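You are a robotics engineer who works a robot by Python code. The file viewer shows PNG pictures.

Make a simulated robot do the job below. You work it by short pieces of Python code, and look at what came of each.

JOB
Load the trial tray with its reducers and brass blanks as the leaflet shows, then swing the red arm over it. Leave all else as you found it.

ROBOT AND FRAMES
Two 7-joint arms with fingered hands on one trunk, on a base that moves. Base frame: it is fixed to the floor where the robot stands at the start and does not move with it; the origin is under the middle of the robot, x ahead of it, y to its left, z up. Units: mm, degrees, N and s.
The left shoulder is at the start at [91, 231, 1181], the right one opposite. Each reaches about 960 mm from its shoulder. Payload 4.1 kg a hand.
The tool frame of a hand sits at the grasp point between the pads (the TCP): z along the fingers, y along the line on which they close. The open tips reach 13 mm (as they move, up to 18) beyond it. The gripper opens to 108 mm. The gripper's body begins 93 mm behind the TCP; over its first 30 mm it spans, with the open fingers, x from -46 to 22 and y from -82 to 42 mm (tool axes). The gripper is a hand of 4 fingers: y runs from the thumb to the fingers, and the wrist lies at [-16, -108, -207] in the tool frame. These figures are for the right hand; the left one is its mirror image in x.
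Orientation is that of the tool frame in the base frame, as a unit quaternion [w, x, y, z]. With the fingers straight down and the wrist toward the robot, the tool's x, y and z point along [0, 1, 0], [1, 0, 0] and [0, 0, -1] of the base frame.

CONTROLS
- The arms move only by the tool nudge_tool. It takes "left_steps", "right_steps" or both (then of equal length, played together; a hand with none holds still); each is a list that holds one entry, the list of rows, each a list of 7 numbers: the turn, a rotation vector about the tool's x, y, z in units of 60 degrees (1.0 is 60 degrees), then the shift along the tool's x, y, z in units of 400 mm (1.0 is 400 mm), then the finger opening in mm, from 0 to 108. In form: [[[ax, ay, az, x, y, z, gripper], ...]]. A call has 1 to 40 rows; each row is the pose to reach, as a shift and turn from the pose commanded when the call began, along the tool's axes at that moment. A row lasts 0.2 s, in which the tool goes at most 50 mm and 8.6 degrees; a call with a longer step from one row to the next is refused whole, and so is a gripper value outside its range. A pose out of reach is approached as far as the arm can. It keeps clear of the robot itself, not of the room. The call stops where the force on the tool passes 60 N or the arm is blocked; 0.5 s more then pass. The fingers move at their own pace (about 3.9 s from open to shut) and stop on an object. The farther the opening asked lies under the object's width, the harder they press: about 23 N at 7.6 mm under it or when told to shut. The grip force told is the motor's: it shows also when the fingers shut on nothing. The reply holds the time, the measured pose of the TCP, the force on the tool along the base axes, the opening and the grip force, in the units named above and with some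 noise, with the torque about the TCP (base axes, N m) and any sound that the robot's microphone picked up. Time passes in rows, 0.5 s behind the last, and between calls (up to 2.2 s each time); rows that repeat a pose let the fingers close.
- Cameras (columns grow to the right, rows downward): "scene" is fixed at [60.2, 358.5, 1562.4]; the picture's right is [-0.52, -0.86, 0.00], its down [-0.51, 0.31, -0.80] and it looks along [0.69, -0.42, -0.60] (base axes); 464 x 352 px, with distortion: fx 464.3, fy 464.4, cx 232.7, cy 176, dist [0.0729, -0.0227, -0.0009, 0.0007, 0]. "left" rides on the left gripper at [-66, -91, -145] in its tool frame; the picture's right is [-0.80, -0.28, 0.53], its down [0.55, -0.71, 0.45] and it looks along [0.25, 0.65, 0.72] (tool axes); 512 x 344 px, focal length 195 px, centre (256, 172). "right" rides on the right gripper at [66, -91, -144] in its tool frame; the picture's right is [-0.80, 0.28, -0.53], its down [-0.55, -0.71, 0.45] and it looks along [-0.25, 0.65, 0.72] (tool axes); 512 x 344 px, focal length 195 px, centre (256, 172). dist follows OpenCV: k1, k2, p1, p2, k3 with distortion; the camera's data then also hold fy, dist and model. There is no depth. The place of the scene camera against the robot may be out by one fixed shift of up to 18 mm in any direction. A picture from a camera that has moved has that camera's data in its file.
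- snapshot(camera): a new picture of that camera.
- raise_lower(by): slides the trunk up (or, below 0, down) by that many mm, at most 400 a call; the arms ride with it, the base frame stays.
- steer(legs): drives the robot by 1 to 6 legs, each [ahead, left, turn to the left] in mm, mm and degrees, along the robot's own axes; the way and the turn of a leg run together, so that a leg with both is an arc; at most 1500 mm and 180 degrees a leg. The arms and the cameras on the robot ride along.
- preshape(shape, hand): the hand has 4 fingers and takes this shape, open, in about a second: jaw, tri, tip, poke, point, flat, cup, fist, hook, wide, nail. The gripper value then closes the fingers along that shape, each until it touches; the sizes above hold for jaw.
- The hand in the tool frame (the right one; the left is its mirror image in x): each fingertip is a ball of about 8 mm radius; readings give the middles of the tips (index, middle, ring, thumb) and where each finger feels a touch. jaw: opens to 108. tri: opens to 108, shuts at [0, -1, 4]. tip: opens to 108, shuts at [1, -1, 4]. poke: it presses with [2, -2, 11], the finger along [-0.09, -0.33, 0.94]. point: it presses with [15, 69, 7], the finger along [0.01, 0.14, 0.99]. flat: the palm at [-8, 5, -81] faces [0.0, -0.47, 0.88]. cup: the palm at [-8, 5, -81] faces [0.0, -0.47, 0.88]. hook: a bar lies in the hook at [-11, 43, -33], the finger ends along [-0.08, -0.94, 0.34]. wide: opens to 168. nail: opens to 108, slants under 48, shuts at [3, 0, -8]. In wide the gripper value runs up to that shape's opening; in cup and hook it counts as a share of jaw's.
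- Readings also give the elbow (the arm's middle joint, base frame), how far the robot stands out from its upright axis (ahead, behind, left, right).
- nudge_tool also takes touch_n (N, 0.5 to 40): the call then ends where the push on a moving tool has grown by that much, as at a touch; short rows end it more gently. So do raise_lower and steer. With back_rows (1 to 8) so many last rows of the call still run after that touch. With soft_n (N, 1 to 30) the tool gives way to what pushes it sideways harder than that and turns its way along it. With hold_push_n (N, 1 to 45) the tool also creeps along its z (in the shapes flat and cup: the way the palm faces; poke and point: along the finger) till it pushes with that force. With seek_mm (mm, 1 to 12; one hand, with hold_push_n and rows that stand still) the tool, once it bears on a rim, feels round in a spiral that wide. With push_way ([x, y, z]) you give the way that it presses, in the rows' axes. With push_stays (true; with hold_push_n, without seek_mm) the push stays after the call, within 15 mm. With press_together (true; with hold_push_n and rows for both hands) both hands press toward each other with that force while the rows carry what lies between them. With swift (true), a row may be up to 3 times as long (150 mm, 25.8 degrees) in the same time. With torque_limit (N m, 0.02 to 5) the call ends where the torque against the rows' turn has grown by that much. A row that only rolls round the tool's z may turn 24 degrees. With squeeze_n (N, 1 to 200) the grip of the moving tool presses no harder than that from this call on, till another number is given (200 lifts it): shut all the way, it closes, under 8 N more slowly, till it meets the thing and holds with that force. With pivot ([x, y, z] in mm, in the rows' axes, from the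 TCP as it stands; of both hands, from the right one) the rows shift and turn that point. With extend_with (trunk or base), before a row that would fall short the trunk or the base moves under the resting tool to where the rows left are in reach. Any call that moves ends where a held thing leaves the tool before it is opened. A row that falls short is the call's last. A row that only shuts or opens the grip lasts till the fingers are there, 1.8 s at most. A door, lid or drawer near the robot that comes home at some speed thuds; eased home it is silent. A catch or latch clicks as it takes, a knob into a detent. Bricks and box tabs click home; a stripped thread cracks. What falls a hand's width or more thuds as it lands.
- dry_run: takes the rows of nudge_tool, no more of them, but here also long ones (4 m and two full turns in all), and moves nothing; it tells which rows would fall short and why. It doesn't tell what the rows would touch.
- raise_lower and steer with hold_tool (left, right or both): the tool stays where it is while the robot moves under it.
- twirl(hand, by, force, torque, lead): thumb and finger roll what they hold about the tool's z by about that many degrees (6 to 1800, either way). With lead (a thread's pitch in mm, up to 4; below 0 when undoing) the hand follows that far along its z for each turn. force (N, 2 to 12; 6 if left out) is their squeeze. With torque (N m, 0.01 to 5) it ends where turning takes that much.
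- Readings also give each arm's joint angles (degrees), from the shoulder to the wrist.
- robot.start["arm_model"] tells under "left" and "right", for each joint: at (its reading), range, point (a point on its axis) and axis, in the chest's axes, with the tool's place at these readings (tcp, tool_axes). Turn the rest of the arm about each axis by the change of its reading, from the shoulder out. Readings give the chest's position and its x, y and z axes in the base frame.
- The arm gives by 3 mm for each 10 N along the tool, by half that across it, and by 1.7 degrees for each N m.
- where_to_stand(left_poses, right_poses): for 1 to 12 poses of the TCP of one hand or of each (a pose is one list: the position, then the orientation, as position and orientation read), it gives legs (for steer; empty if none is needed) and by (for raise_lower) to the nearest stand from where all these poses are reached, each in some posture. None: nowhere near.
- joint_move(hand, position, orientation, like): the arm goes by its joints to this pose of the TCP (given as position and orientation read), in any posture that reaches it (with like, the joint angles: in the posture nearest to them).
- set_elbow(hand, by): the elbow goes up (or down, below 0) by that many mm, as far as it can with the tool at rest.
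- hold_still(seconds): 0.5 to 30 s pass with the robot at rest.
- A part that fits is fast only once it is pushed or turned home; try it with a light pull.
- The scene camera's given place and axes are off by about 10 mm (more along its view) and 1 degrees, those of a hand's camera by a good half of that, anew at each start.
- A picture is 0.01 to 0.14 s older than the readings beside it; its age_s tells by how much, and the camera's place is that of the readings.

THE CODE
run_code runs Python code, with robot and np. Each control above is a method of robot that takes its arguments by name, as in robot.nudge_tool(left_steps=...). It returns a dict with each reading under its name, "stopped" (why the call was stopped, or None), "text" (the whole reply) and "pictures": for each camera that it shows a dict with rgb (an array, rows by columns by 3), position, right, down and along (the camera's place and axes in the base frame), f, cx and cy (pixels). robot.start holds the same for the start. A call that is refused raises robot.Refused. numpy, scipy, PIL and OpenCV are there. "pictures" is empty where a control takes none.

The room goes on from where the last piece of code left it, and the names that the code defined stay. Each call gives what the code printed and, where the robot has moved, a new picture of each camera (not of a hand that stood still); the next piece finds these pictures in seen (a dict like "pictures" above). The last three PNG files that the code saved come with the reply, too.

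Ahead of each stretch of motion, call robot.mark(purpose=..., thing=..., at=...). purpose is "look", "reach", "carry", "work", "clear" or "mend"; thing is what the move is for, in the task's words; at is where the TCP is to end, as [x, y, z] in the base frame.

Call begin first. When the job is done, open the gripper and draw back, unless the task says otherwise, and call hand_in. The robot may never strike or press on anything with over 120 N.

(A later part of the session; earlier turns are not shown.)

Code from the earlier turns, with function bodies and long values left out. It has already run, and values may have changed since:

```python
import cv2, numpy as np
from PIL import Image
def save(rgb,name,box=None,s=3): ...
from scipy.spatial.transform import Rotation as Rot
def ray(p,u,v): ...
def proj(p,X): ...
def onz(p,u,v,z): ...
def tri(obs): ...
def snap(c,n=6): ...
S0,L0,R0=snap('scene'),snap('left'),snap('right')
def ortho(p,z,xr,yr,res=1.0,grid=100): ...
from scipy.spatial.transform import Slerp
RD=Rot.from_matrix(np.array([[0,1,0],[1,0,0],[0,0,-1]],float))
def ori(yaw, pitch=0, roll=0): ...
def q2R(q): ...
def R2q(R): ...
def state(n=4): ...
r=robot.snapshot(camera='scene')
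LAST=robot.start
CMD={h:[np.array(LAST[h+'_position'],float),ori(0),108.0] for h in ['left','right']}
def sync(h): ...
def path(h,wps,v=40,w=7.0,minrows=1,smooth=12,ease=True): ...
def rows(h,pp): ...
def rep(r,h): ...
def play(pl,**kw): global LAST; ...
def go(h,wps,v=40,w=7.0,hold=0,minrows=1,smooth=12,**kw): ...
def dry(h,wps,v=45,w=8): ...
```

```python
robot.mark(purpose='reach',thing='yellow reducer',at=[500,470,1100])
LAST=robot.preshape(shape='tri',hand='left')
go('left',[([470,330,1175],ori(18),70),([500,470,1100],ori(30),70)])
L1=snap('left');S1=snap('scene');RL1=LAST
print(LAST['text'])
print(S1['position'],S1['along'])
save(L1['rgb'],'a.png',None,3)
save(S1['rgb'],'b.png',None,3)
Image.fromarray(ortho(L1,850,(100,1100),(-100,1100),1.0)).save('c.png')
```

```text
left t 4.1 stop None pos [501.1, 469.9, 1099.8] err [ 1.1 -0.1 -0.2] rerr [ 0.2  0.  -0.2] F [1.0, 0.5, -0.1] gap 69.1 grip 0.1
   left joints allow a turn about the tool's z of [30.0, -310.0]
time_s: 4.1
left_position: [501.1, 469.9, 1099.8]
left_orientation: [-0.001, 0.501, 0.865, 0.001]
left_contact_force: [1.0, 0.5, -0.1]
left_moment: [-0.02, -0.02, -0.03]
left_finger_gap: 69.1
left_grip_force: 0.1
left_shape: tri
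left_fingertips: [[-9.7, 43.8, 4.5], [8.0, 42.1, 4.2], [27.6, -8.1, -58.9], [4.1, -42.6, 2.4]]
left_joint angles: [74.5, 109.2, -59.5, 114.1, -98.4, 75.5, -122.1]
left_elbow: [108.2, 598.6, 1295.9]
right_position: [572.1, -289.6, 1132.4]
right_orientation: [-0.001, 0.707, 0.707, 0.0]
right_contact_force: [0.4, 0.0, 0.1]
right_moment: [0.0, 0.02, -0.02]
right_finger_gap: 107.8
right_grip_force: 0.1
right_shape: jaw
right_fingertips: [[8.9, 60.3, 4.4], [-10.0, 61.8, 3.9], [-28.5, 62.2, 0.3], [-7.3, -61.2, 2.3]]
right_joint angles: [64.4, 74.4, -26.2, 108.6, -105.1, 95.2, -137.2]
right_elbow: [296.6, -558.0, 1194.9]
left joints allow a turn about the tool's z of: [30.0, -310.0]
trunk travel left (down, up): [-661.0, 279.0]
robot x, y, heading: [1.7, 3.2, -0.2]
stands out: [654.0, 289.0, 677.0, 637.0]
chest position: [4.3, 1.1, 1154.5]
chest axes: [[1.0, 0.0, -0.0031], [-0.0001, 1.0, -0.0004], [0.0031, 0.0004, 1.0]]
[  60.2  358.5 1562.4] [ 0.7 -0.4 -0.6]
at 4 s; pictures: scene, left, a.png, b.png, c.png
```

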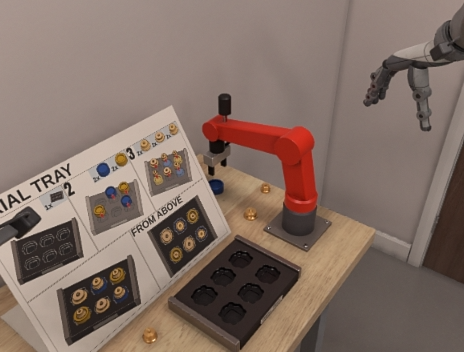

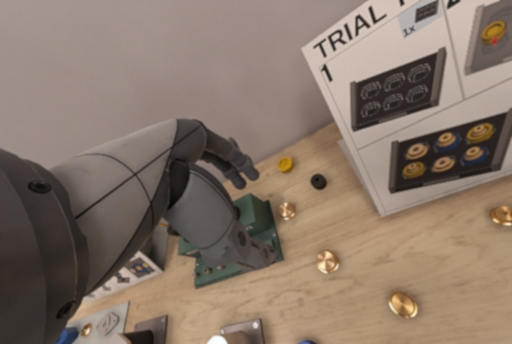

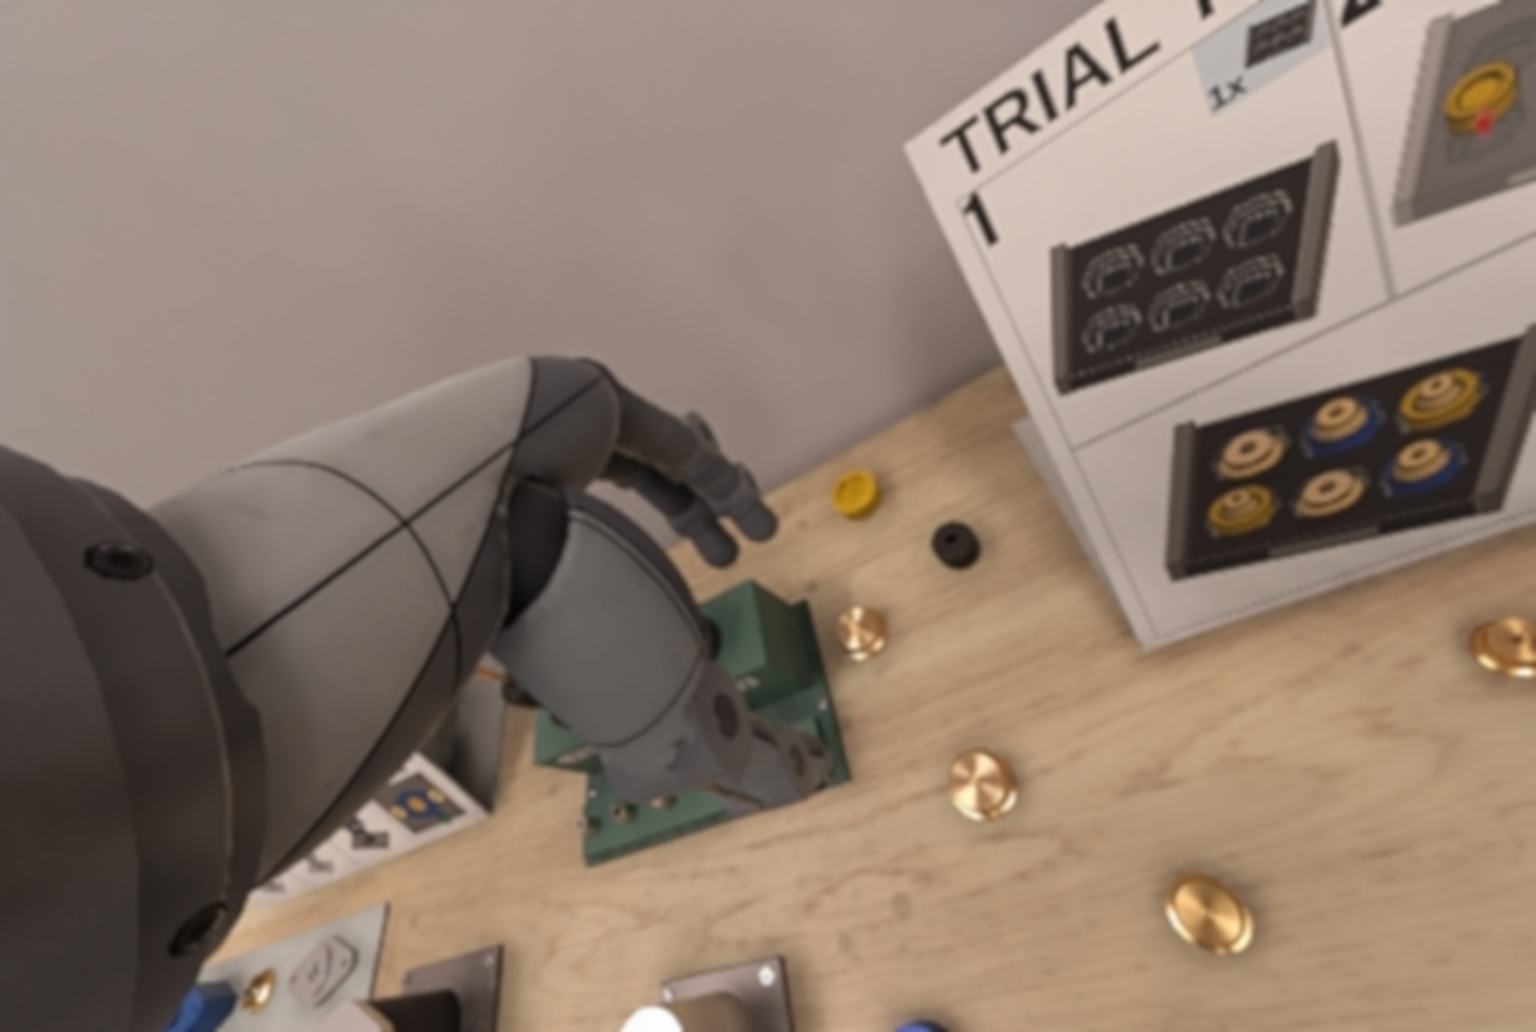

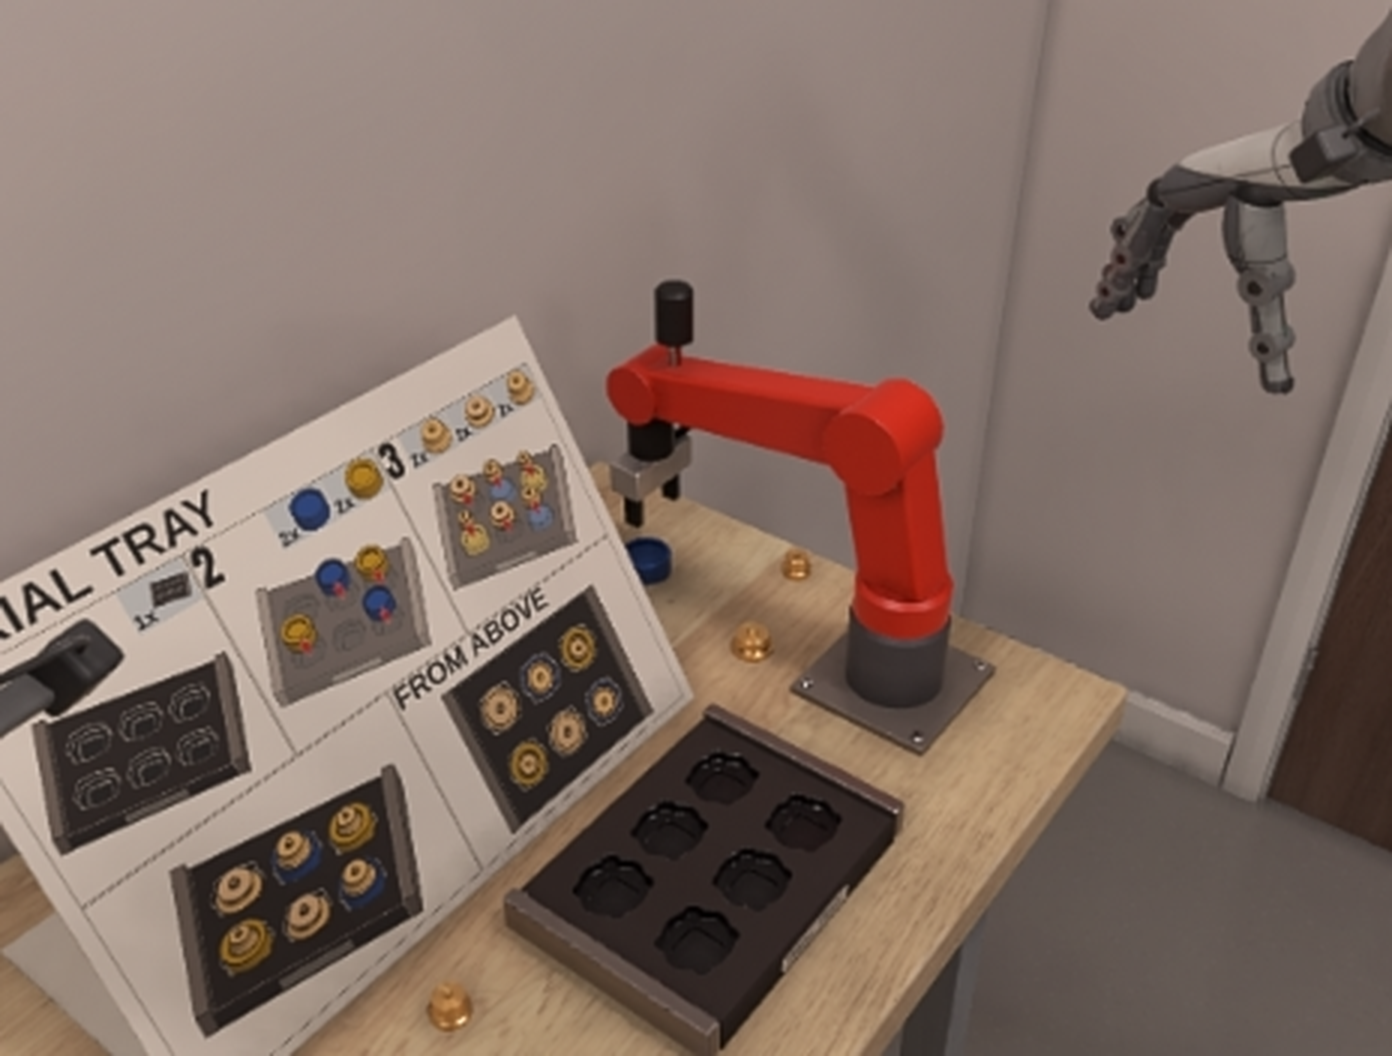

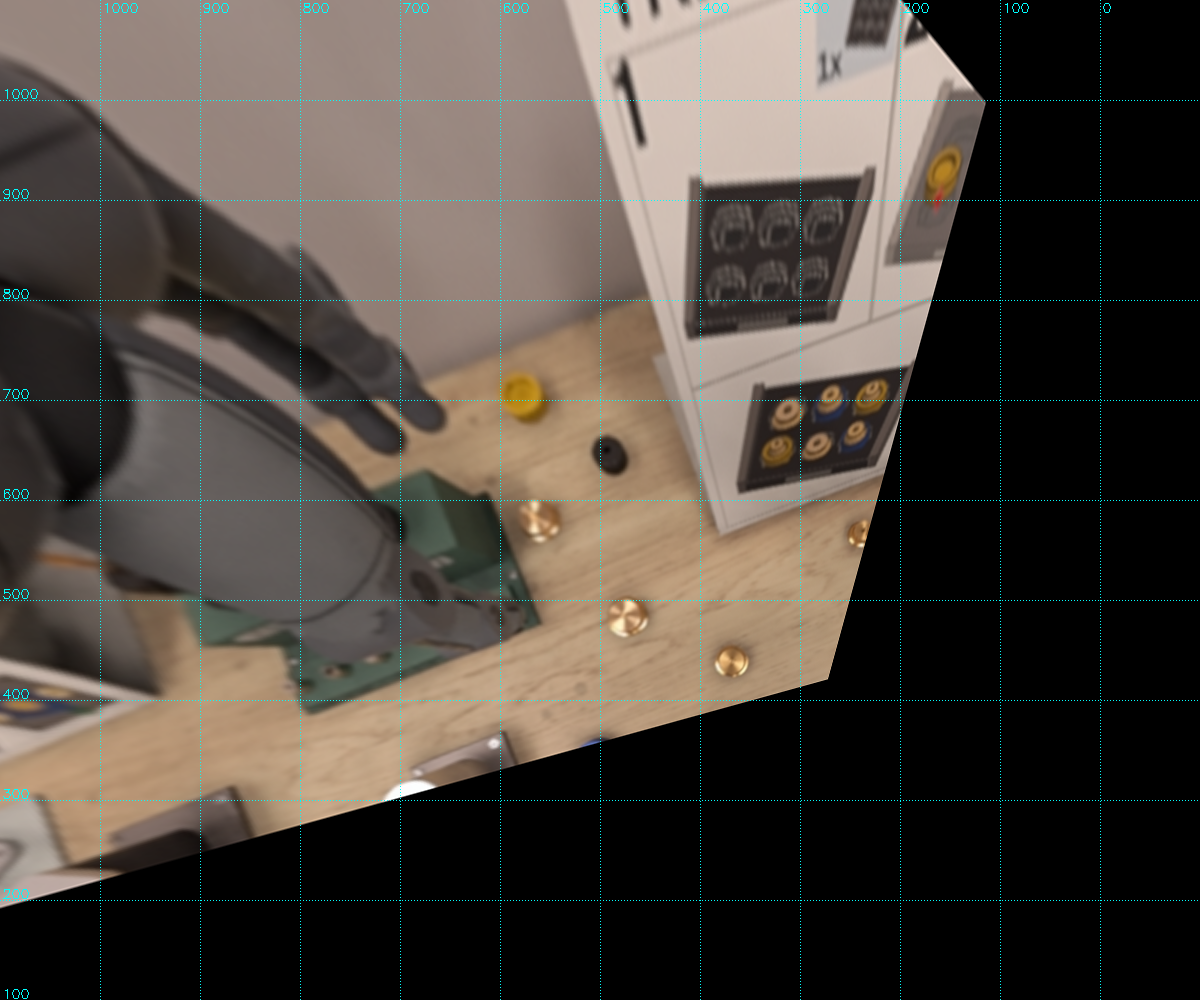

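```python
r=dry('left',[([360,470,1080],ori(45),70)])
if 'every row' in r['text']:
    robot.mark(purpose='reach',thing='blue reducer',at=[360,470,1080])
    go('left',[([360,470,1080],ori(45),70)])
    L2=snap('left');RL2=LAST
    print(LAST['left_joint angles'],LAST['left_elbow'])
    save(L2['rgb'],'a.png',None,3)
    Image.fromarray(ortho(L2,850,(0,900),(0,1300),1.0)).save('c.png')
```

```text
every row is in reach
left fingertips at the last pose, as now bent (base frame): [[396.0, 496.0, 1076.0], [383.0, 508.0, 1076.0], [335.0, 485.0, 1139.0], [327.0, 445.0, 1077.0]]
left t 5.6 stop None pos [359.1, 472.2, 1081.1] err [-0.9  2.2  1.1] rerr [-0.2  0.2  0.1] F [-0.3, 0.0, 0.9] gap 69.1 grip 0.0
   left joints allow a turn about the tool's z of [40.0, -40.0]
[77.7, 128.5, -64.4, 134.7, -96.8, 78.2, -105.0] [-15.7, 571.2, 1316.4]
at 6 s; pictures: scene, left, a.png, c.png
```

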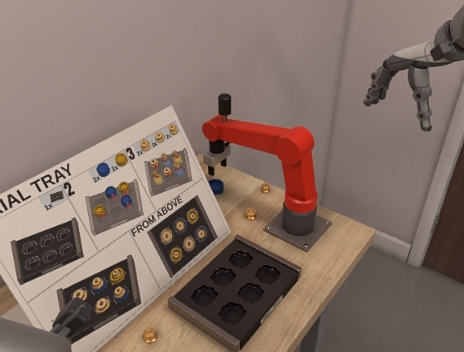

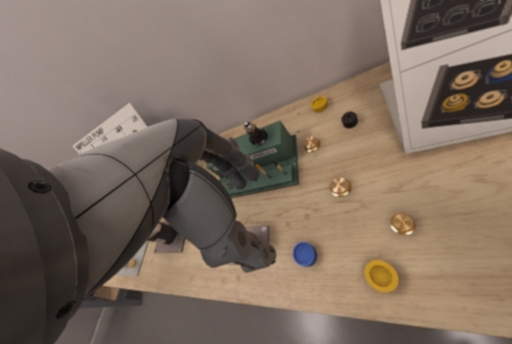

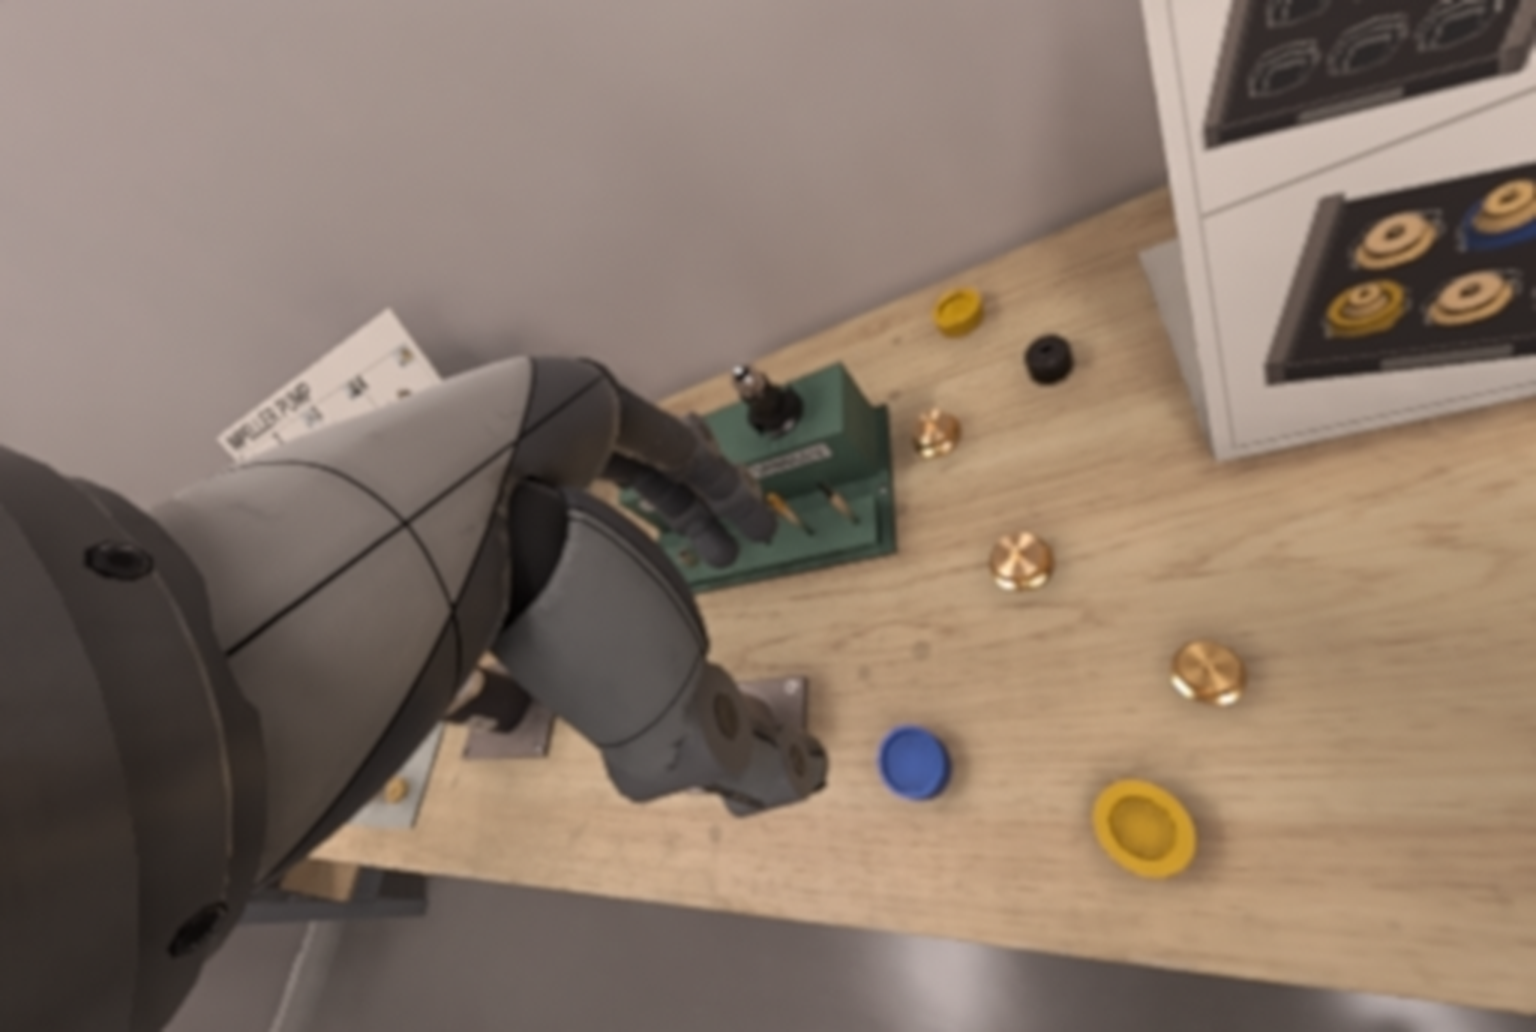

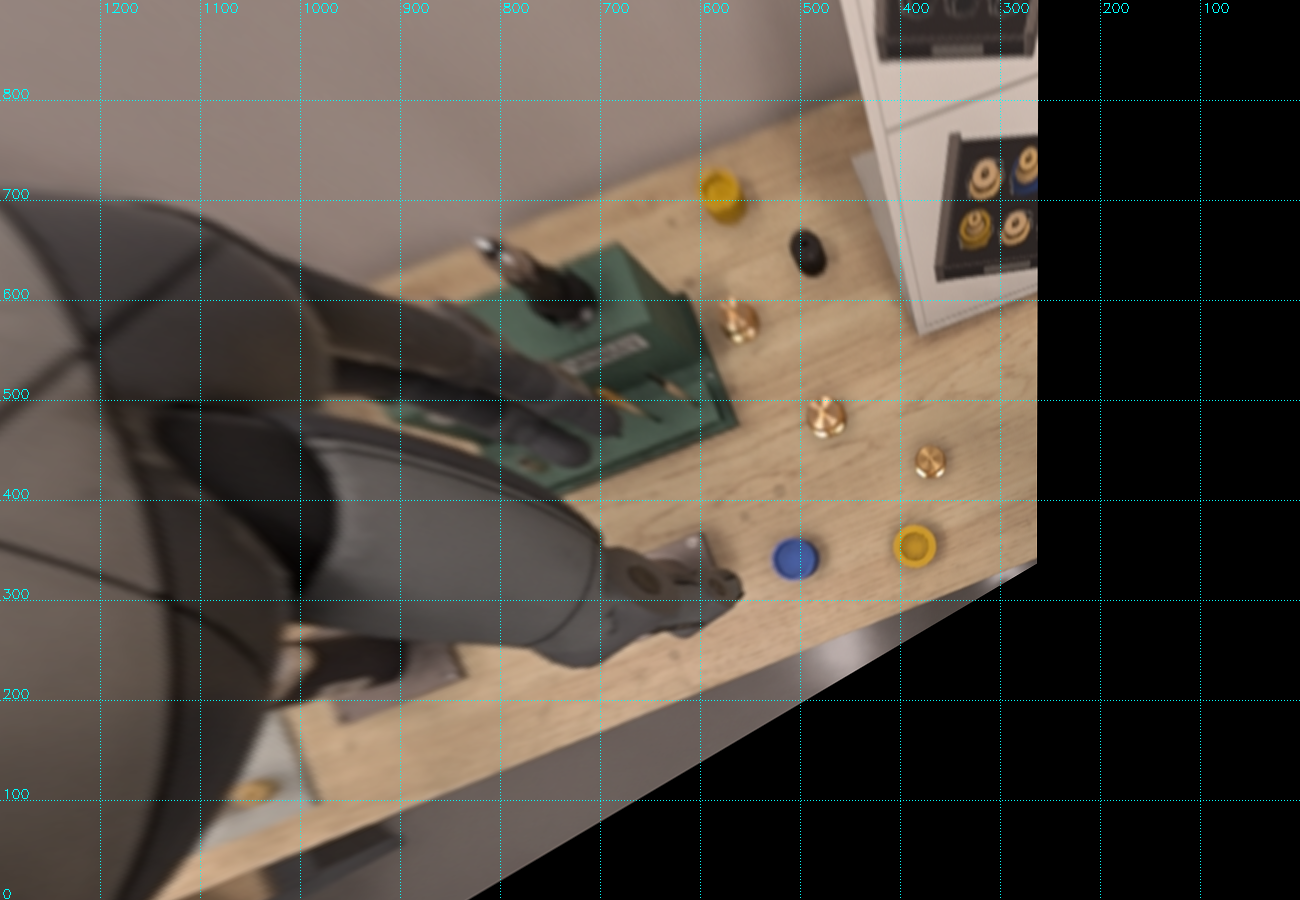

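```python
def crop(p,c,hw=20,s=10,marks=None,gamma=1,label=None,curves=None):
    u0,v0=int(round(c[0]))-hw,int(round(c[1]))-hw
    M=np.array([[s,0,-u0*s],[0,s,-v0*s]],float)
    rgb=p['rgb'] if gamma==1 else (255*(p['rgb']/255.)**gamma).astype(np.uint8)
    im=cv2.warpAffine(rgb,M,(2*hw*s,2*hw*s),flags=cv2.INTER_CUBIC)
    st=10 if hw>15 else 5
    for u in range(-(-u0//st)*st,u0+2*hw,st):
        cv2.line(im,((u-u0)*s,0),((u-u0)*s,6),(0,255,255)); cv2.putText(im,str(u),((u-u0)*s-10,18),0,0.35,(0,255,255))
        for v in range(-(-v0//st)*st,v0+2*hw,st): cv2.circle(im,((u-u0)*s,(v-v0)*s),1,(0,255,255))
    for v in range(-(-v0//st)*st,v0+2*hw,st):
        cv2.line(im,(0,(v-v0)*s),(6,(v-v0)*s),(0,255,255)); cv2.putText(im,str(v),(8,(v-v0)*s+4),0,0.35,(0,255,255))
    for m in (marks if marks is not None else []):
        cv2.drawMarker(im,(int(round((m[0]-u0)*s)),int(round((m[1]-v0)*s))),(0,255,0),0,10)
    for cv in (curves or []):
        for m in cv: cv2.circle(im,(int(round((m[0]-u0)*s)),int(round((m[1]-v0)*s))),1,(0,255,0),-1)
    if label: cv2.putText(im,label,(30,im.shape[0]-6),0,0.5,(255,255,255))
    return im
def sheet(ims,name,n=4):
    while len(ims)%n: ims=ims+[np.zeros_like(ims[0])]
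    Image.fromarray(np.vstack([np.hstack(ims[i:i+n]) for i in range(0,len(ims),n)])).save(name)
def tips(r,h): return np.array(r[h+'_position'])+q2R(r[h+'_orientation']).apply(r[h+'_fingertips'])
def ball(p,X,rad=8):
    d=X-p['position'];d/=np.linalg.norm(d);a=np.cross(d,[0.3,0.2,1]);a/=np.linalg.norm(a);b=np.cross(d,a);t=np.linspace(0,2*np.pi,40)[:,None]
    return proj(p,X+rad*(a*np.cos(t)+b*np.sin(t)))
def circ(X,rad,n=48):
    t=np.linspace(0,2*np.pi,n,endpoint=False); return np.array(X,float)+rad*np.c_[np.cos(t),np.sin(t),0*t]
ims=[crop(L2,(250,172),20,10,curves=[ball(L2,t) for t in tips(RL2,'left')]),crop(L2,(262,255),20,10,curves=[ball(L2,t) for t in tips(RL2,'left')]),
crop(L1,(250,172),20,10,curves=[ball(L1,t) for t in tips(RL1,'left')]),crop(L0,(270,278),20,10,curves=[ball(L0,t) for t in tips(robot.start,'left')]),
crop(R0,(268,160),20,10,curves=[ball(R0,t) for t in tips(robot.start,'right')]),crop(R0,(235,280),20,10,curves=[ball(R0,t) for t in tips(robot.start,'right')]),
crop(S0,(205,155),20,10,curves=[ball(S0,t) for t in tips(robot.start,'left')]),crop(S0,(250,205),20,10,curves=[ball(S0,t) for t in tips(robot.start,'left')])]
sheet(ims,'a.png')
parts={'yA':[353,385,860],'bA':[340,503,860],'yB':[700,572,860],'L1':[483,472,860],'L2':[575,555,860],'M1':[438,370,860],'S1':[562,235,860]}
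sheet([crop(p,proj(p,X),22,5,label=k) for p in (L0,L1,L2) for k,X in parts.items()],'b.png',7)
sheet([crop(S1,c,15,14) for c in [(150,336),(251,214),(265,188),(215,187)]]+[crop(L1,(470,160),42,5),crop(L1,(420,160),42,5)],'c.png',3)
```

```text
at 6 s; pictures: a.png, b.png, c.png
```

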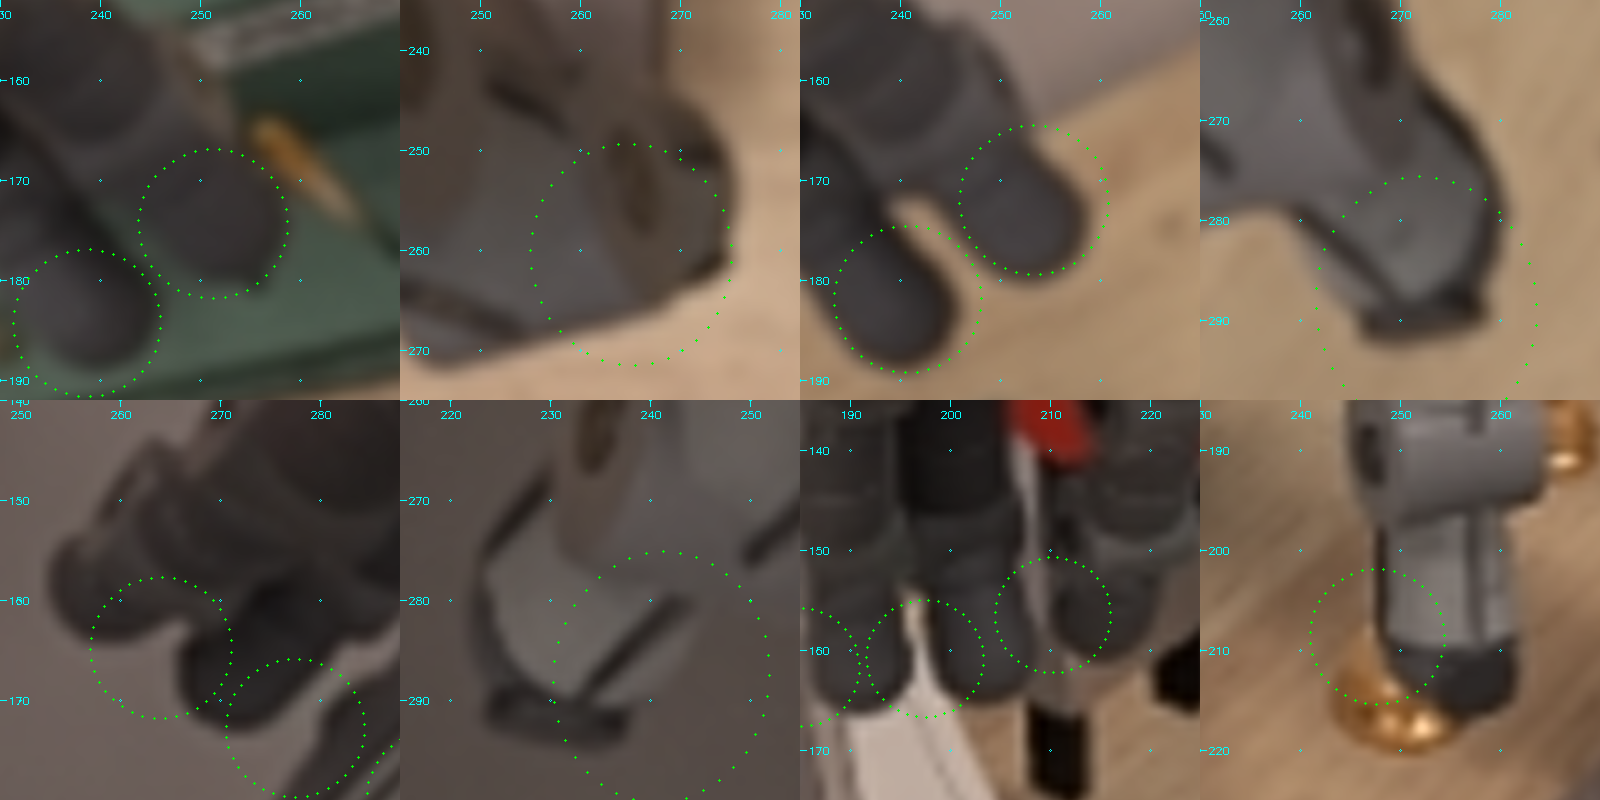

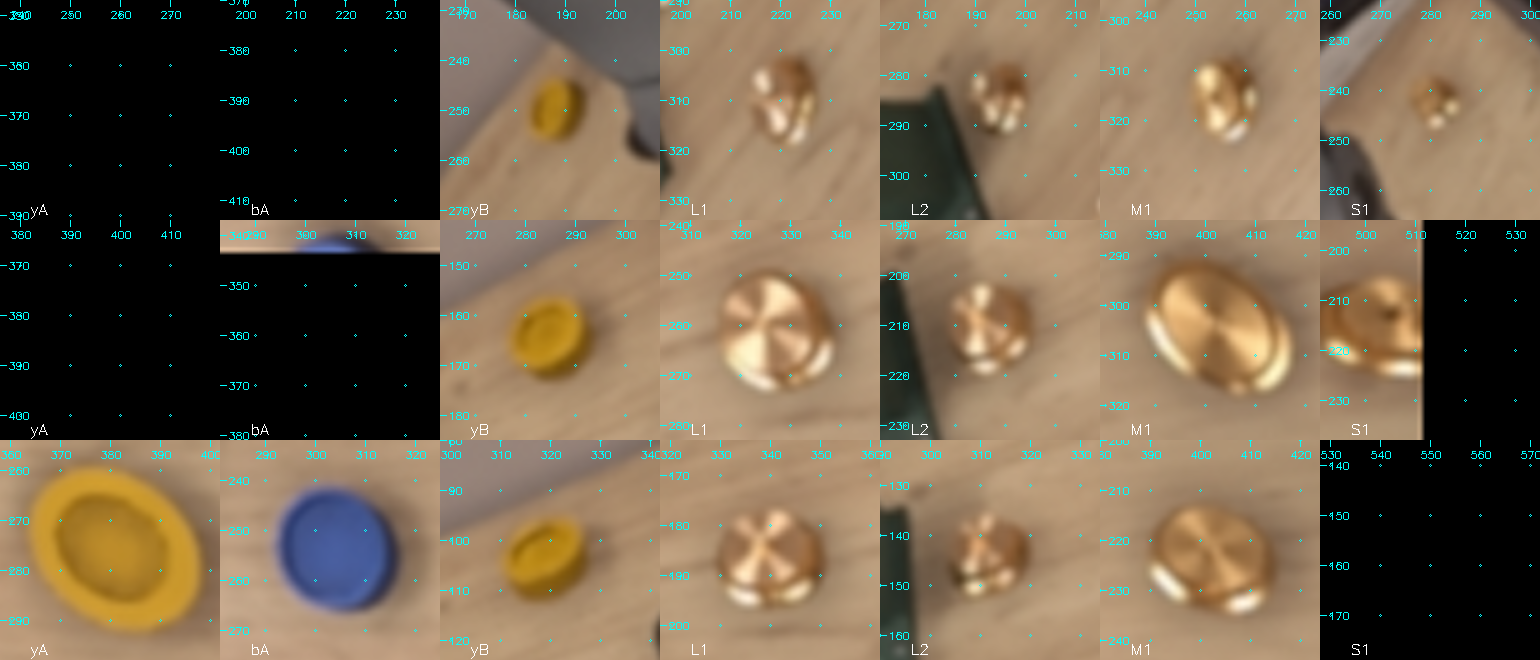

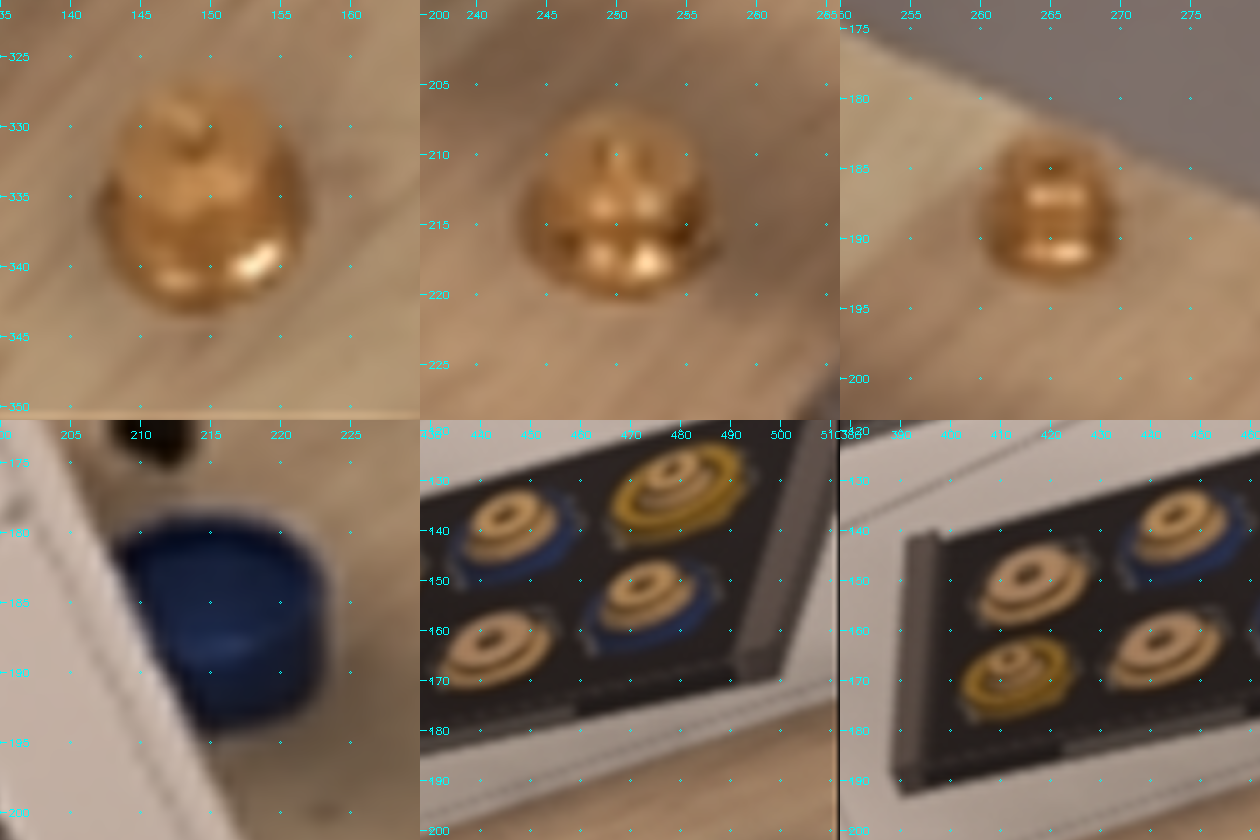

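```python
def camR(p):
    M=np.c_[p['right'],p['down'],p['along']];U,_,Vt=np.linalg.svd(M);return Rot.from_matrix(U@Vt)
for p,r,c in [(L0,robot.start,([471.6,119,1203.2],ori(0))),(L1,RL1,([500,470,1100],ori(30))),(L2,RL2,([360,470,1080],ori(45)))]:
    R=q2R(r['left_orientation'])
    print('rel reading',R.inv().apply(p['position']-r['left_position']),np.round((R.inv()*camR(p)).as_rotvec(degrees=True),2).tolist(),' rel cmd',c[1].inv().apply(p['position']-c[0]),np.round((c[1].inv()*camR(p)).as_rotvec(degrees=True),2).tolist())
print(RL2['pictures'].keys())
for i in range(4):
    p=robot.snapshot(camera='left')['pictures']['left'];print(p['position'],p['along'].tolist())
print(seen['left']['position'])
def fk(r,h):
    m=robot.start['arm_model'][h];q=np.array(r[h+'_joint angles'])-m['at']
    p=np.array(m['tcp']);R=Rot.from_matrix(np.array(m['tool_axes']).T)
    for i in range(6,-1,-1):
        a=np.array(m['axis'][i]);a/=np.linalg.norm(a);Q=Rot.from_rotvec(a*np.radians(q[i]));p=Q.apply(p-m['point'][i])+m['point'][i];R=Q*R
    C=Rot.from_matrix(np.array(r['chest axes']).T)
    return C.apply(p)+r['chest position'],C*R
for r in (robot.start,RL1,RL2): print(fk(r,'left')[0],r['left_position'],fk(r,'right')[0],r['right_position'])
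```

```text
rel reading [ -64.9  -90.4 -144.3] [-34.31, -47.97, -141.35]  rel cmd [ -64.9  -90.4 -144.3] [-34.31, -47.97, -141.35]
rel reading [ -64.5  -92.8 -144.4] [-34.41, -48.01, -141.35]  rel cmd [ -65.3  -92.2 -144. ] [-34.52, -48.02, -141.12]
rel reading [ -67.6  -92.  -143.8] [-34.48, -48.2, -141.23]  rel cmd [ -65.5  -90.3 -145.3] [-34.45, -47.86, -141.36]
dict_keys([])
[ 342.5  359.8 1225.3] [0.2796, 0.6357, -0.7194]
[ 342.5  359.8 1225.3] [0.2796, 0.6357, -0.7194]
[ 342.5  359.8 1225.3] [0.2796, 0.6357, -0.7194]
[ 342.5  359.8 1225.3] [0.2796, 0.6357, -0.7194]
[ 342.5  359.8 1225.3]
[ 466.3  120.7 1204.2] [471.6, 119.0, 1203.2] [ 566.8 -290.5 1135.8] [572.6, -291.8, 1132.8]
[ 496.6  472.  1102.6] [501.1, 469.9, 1099.8] [ 569.  -289.  1136.1] [572.1, -289.6, 1132.4]
[ 356.7  473.  1081.2] [359.1, 472.2, 1081.1] [ 569.4 -289.  1135.4] [572.5, -289.9, 1132.1]
at 6 s; pictures: none, as the robot has not moved
```

```python
from scipy.optimize import least_squares
from scipy import ndimage as ndi
V={'L0':('left',L0),'L1':('left',L1),'L2':('left',L2),'R0':('right',R0),'S1':('scene',S1)}
CAL={c:np.zeros(6) for c in ['left','right','scene']}
def fix(p,d):
    R=camR(p);q=dict(p);q['position']=np.array(p['position'])+R.apply(d[:3]);M=(R*Rot.from_rotvec(np.radians(d[3:6]))).as_matrix()
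    q['right'],q['down'],q['along']=M.T;return q
DV={}
def C(n): return fix(V[n][1],CAL[V[n][0]]+DV.get(n,np.zeros(6)))
feat={'leafBL':[566,379,852],'leafTL':[663,429,1127],'leafTR':[818,39,1127],'leafBR':[714,-12,852],'standFR':[475,562,852],'knot1':[491,239,850],'knot2':[410,521,850],'screw':[356,605,858],'tabC':[562,-289,850],'sc1':[683,-93,858],'sc2':[598,-127,858],'sc3':[629,-208,858],'foot':[743,446,851],'knot3':[680,628,850],'trBL':[603,179,880],'trFL':[466,120,880],'trFR':[539,-62,880],'trBR':[675,-7,880]}
ims=[]
for k,X in feat.items():
    for n in V:
        p=C(n);uv=proj(p,X)
        if (np.array(X)-p['position'])@p['along']>0 and 0<uv[0]<p['rgb'].shape[1] and 0<uv[1]<p['rgb'].shape[0]:
            if n=='S1': uv=uv+[7,1]
            ims.append(crop(p,uv,10,10,label=k+' '+n))
print(len(ims));sheet(ims[:28],'a.png',7);sheet(ims[28:],'b.png',7)
```

```text
46
at 6 s; pictures: a.png, b.png
```

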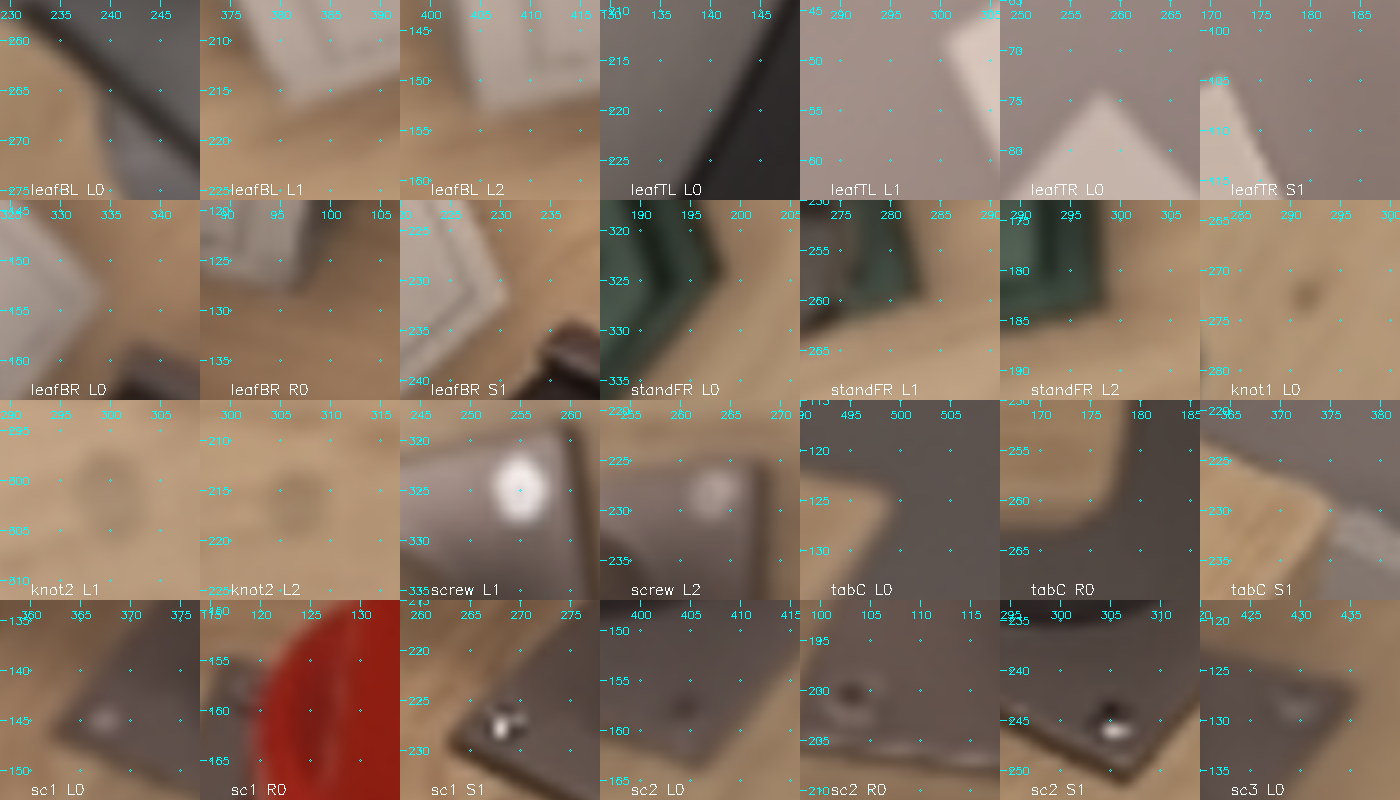

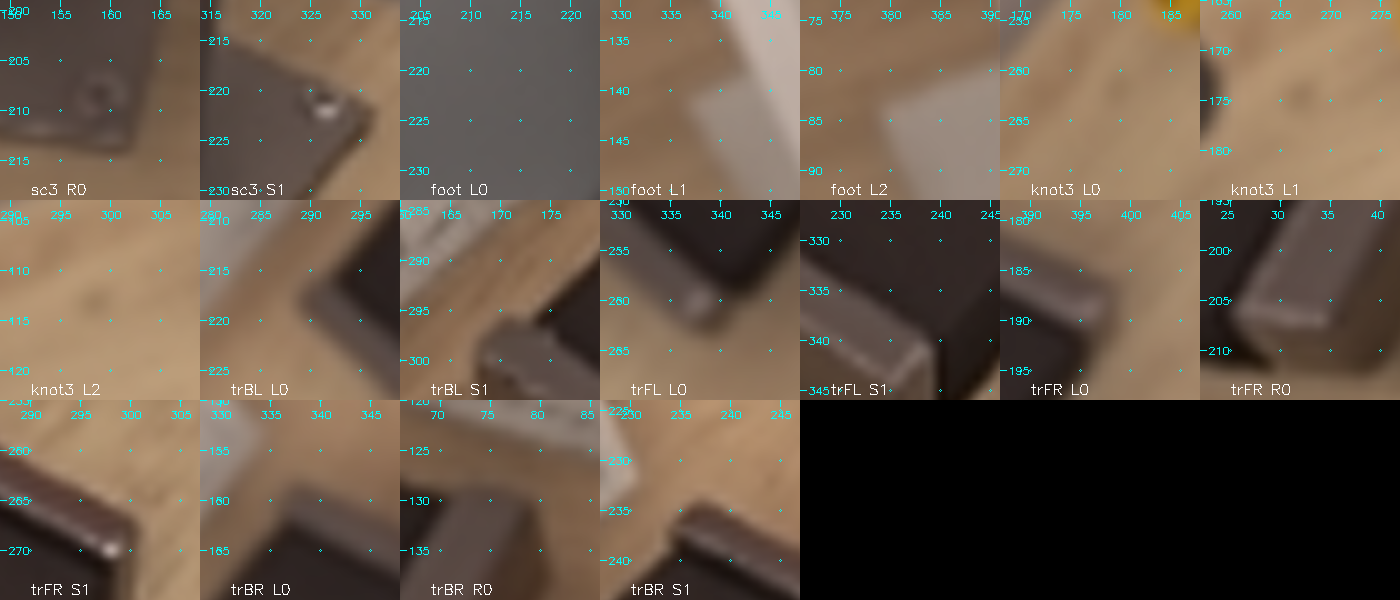

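```python
OBS={'leafBL':{'L1':(381,216.7),'L2':(405.2,153.5)},'leafTR':{'L0':(258.2,74),'S1':(171.2,104.3)},
'leafBR':{'L0':(334.3,153.5),'R0':(96.8,128),'S1':(231,231.8)},'standFR':{'L0':(198.4,324.2),'L1':(283.5,259.7),'L2':(298.7,184)},
'knot2':{'L1':(300,301.5),'L2':(306.6,216.5)},'screw':{'L1':(255,324.7),'L2':(263.2,228.4)},'tabC':{'L0':(499.3,124.2),'R0':(177,262),'S1':(375.4,229.6)},
'sc1':{'L0':(367.4,144.9),'S1':(268.7,227.3)},'sc2':{'L0':(404.4,157.7),'R0':(103,201),'S1':(305.2,245.3)},'sc3':{'L0':(429.5,128.5),'R0':(159,208.5),'S1':(326.4,221.3)},
'foot':{'L1':(336.6,141.3),'L2':(378.8,84.6)},'knot3':{'L0':(179.5,262.3),'L1':(266.7,174.5),'L2':(299,113.3)}}
ONT={'knot2','knot3','tabC'}
# fixed-point observations: (view, world point, uv, sigma px)
FIX=[]
def tipsC(p,ft,h):
    # world tips from the picture's own nominal pose
    Rm,tm=MOUNT[h];R=camR(p)*Rm.inv();return np.array(p['position'])+R.apply(np.array(ft)-tm)
MOUNT={'left':(Rot.from_rotvec([-34.4,-48.0,-141.3],degrees=True),np.array([-65.6,-91.2,-144.6])),
 'right':(ori(0).inv()*camR(R0),np.array([66,-91.2,-144.4]))}
t=tipsC(L1,RL1['left_fingertips'],'left');FIX+=[('L1',t[0],(252.6,173.8),1.0,1),('L1',t[1],(239.3,182.3),1.0,1)]
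t=tipsC(R0,robot.start['right_fingertips'],'right');FIX+=[('R0',t[0],(258.6,158.2),1.5,1),('R0',t[1],(271.5,167.2),1.5,1)]
t=tips(robot.start,'left');FIX+=[('S1',t[1],(203,160),1.5,0),('S1',t[3],(255,210),2,0)]
def patch(p,X,a,b,n,res):
    g=(np.arange(n)-(n-1)/2)*res;A,B=np.meshgrid(g,g,indexing='ij')
    pts=X+A.reshape(-1,1)*a+B.reshape(-1,1)*b
    if (X-p['position'])@p['along']<20: return None
    uv=proj(p,pts).astype(np.float32);H,W=p['rgb'].shape[:2]
    if uv.min()<2 or uv[:,0].max()>W-3 or uv[:,1].max()>H-3: return None
    return cv2.remap(p['rgb'].astype(np.float32),uv[:,0].reshape(n,n),uv[:,1].reshape(n,n),cv2.INTER_CUBIC)
def iswood(im):
    r,g,b=im[...,0],im[...,1],im[...,2];return ((r>120)&(g/r>0.72)&(g/r<0.92)&(b/r>0.52)&(b/r<0.76)).mean()>0.985
def hp(im,s=1.3): g=im.mean(2);return ndi.gaussian_filter(g,s)-ndi.gaussian_filter(g,6)
def match(n1,n2,X,a,b,wood,n=41,m=6,res=1.2,thr=0.8):
    p1,p2=C(n1),C(n2);A=patch(p1,X,a,b,n+2*m,res);B=patch(p2,X,a,b,n+2*m,res)
    if A is None or B is None: return None
    if wood and not(iswood(A) and iswood(B)): return None
    c=cv2.matchTemplate(hp(B),hp(A)[m:-m,m:-m],cv2.TM_CCOEFF_NORMED);i,j=np.unravel_index(c.argmax(),c.shape)
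    if c[i,j]<thr or min(i,j)==0 or max(i,j)==2*m: return None
    g=np.array([c[i+1,j]-c[i-1,j],c[i,j+1]-c[i,j-1]])/2;hxy=(c[i+1,j+1]+c[i-1,j-1]-c[i+1,j-1]-c[i-1,j+1])/4
    Hh=np.array([[c[i+1,j]+c[i-1,j]-2*c[i,j],hxy],[hxy,c[i,j+1]+c[i,j-1]-2*c[i,j]]])
    if np.linalg.eigvalsh(-Hh).min()<0.012: return None
    d=np.array([i-m,j-m])-np.linalg.solve(Hh,g)
    return proj(p1,X),proj(p2,X+res*(d[0]*a+d[1]*b))
ZT=850.
def BA(verbose=True):
    global ZT,PT
    from scipy.sparse import lil_matrix
    names=list(OBS);vs=list(V);cs=list(CAL)
    X0=np.array([onz(C(list(OBS[k])[0]),*list(OBS[k].values())[0],ZT) if k in ONT else tri([(C(n),*uv) for n,uv in OBS[k].items()])[0] for k in names])
    idx={n:[i for i,k in enumerate(names) if n in OBS[k]] for n in vs};uvs={n:np.array([OBS[names[i]][n] for i in idx[n]]).reshape(-1,2) for n in vs}
    ont=[i for i,k in enumerate(names) if k in ONT];nc=19+6*len(vs)
    def f(x,sp=False):
        out=[];dep=[];cal=x[:18].reshape(3,6);dv=x[19:nc].reshape(-1,6);X=x[nc:].reshape(-1,3)
        for j,n in enumerate(vs):
            ci=cs.index(V[n][0]);p=fix(V[n][1],cal[ci]+dv[j]);cd=list(range(6*ci,6*ci+6))+list(range(19+6*j,25+6*j))
            if idx[n]:
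                out.append(((proj(p,X[idx[n]]).reshape(-1,2)-uvs[n])/0.5).ravel())
                if sp: dep+=[cd+[nc+3*i,nc+3*i+1,nc+3*i+2] for i in idx[n] for _ in (0,1)]
            for fn,Xw,uv,s,own in FIX:
                if fn==n:
                    out.append((proj(fix(V[n][1],cal[ci]) if own else p,Xw)-uv)/s);dep+=[cd,cd]
        out.append((X[ont,2]-x[18])/0.3);dep+=[[18,nc+3*i+2] for i in ont]
        out.append((cal/np.array([[3.5]*3+[.4]*3,[3.5]*3+[.4]*3,[10]*3+[.7]*3])).ravel());dep+=[[i] for i in range(18)]
        out.append((dv/np.array([0.7]*3+[0.12]*3)).ravel());dep+=[[i] for i in range(19,nc)]
        out=np.concatenate(out)
        if sp:
            S=lil_matrix((len(out),len(x)),dtype=int)
            for i,d in enumerate(dep): S[i,d]=1
            return S
        return out
    x=np.r_[np.concatenate([CAL[c] for c in cs]),ZT,np.concatenate([DV.get(n,np.zeros(6)) for n in vs]),X0.ravel()]
    from scipy.optimize._numdiff import approx_derivative,group_columns
    import scipy.sparse as sps, scipy.sparse.linalg as spl
    S=f(x,True);G=group_columns(S);npri=18+6*len(vs)
    for it in range(10):
        e=f(x);J=approx_derivative(f,x,method='2-point',abs_step=1e-4,sparsity=(S,G));w=1/(1+(e/2)**2);w[-npri:]=1
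        Hh=(J.T@sps.diags(w)@J+1e-9*sps.eye(len(x))).tocsc();x=x-spl.spsolve(Hh,J.T@(w*e))
    for i,c in enumerate(cs): CAL[c]=x[6*i:6*i+6]
    for j,n in enumerate(vs): DV[n]=x[19+6*j:25+6*j]
    ZT=x[18];PT=dict(zip(names,x[nc:].reshape(-1,3)))
    sd=np.sqrt(np.diag(spl.splu(Hh).solve(np.eye(len(x))[:,:19])[:19]))
    if verbose:
        print('n',len(names),'rms',np.sqrt(np.mean(f(x)**2)).round(2),'ZT',ZT.round(1),'+-',sd[18].round(1))
        for i,c in enumerate(cs): print(c,CAL[c].round(2).tolist(),sd[6*i:6*i+6].round(2).tolist())
BA()
print({k:v.round(1).tolist() for k,v in PT.items()})
ex,ey=np.array([1.,0,0]),np.array([0,1.,0])
def addmatches(pairs,step=45):
    for n1,n2 in pairs:
        c=0;c2=0
        for x in range(250,1000,step):
            for y in range(-280,900,step):
                if not 430<x*0.929+y*0.369<900: continue
                m=match(n1,n2,np.array([x,y,ZT]),ex,ey,True)
                if m: k=f't{x}_{y}_{n1}';OBS.setdefault(k,{n1:m[0]});OBS[k][n2]=m[1] if np.allclose(OBS[k][n1],m[0]) else None;ONT.add(k);c+=1
                if m and OBS[k][n2] is None: del OBS[k][n2];k+=n2;OBS[k]={n1:m[0],n2:m[1]};ONT.add(k)
        o=PT['leafBR'];a=PT['leafBL']-o;b=PT['leafTR']-o;la,lb=np.linalg.norm(a),np.linalg.norm(b);a=a/la;b=b/lb
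        for s in range(40,int(la)-30,45):
            for t in range(40,int(lb)-30,45):
                m=match(n1,n2,o+s*a+t*b,a,b,False,thr=0.92)
                if m: OBS[f'l{s}_{t}_{n1}{n2}']={n1:m[0],n2:m[1]};c2+=1
        print(n1,n2,c,c2,end='; ')
addmatches([('L0','L1'),('L0','L2'),('L1','L2'),('S1','L0'),('S1','L1'),('S1','L2'),('S1','R0'),('L0','R0')])
BA()
print({k:v.round(2).tolist() for k,v in DV.items()})
```

```text
n 12 rms 0.48 ZT 844.7 +- 4.8
left [0.13, 0.35, -6.51, 0.0, 0.28, 0.02] [1.27, 1.22, 2.42, 0.25, 0.25, 0.18]
right [5.08, 4.67, 2.64, -0.16, 0.16, -0.15] [1.73, 1.67, 2.94, 0.34, 0.34, 0.29]
scene [-4.84, 0.73, 8.5, 0.09, -0.34, -0.22] [3.96, 4.05, 5.59, 0.32, 0.32, 0.34]
{'leafBL': [562.1, 374.6, 853.8], 'leafTR': [862.2, 33.1, 1107.9], 'leafBR': [714.5, -19.8, 848.0], 'standFR': [475.0, 556.6, 846.9], 'knot2': [408.6, 518.1, 844.7], 'screw': [355.9, 599.2, 857.5], 'tabC': [559.9, -300.7, 844.6], 'sc1': [678.1, -96.2, 853.3], 'sc2': [593.1, -130.0, 855.0], 'sc3': [627.7, -216.1, 855.1], 'foot': [746.5, 444.2, 845.3], 'knot3': [682.5, 626.8, 844.7]}
L0 L1 3 0; L0 L2 3 0; L1 L2 14 3; S1 L0 1 17; S1 L1 0 9; S1 L2 0 2; S1 R0 1 4; L0 R0 1 4; n 72 rms 0.33 ZT 846.9 +- 3.4
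left [0.9, 0.21, -6.87, -0.07, 0.1, 0.01] [1.09, 1.03, 2.01, 0.19, 0.21, 0.16]
right [5.46, 4.5, 1.22, -0.19, 0.08, 0.14] [1.68, 1.67, 2.74, 0.33, 0.33, 0.22]
scene [-6.17, 1.46, 13.52, 0.14, -0.28, -0.05] [3.49, 3.74, 2.1, 0.29, 0.28, 0.2]
{'L0': [0.0, -0.04, -0.39, -0.0, -0.0, -0.02], 'L1': [-0.08, -0.34, 0.06, 0.04, 0.0, -0.01], 'L2': [0.21, 0.39, 0.06, -0.05, 0.02, 0.03], 'R0': [-0.13, -0.01, 0.06, 0.0, -0.03, 0.01], 'S1': [-0.03, 0.01, 0.07, 0.0, -0.01, -0.0]}
at 6 s; pictures: none, as the robot has not moved
```

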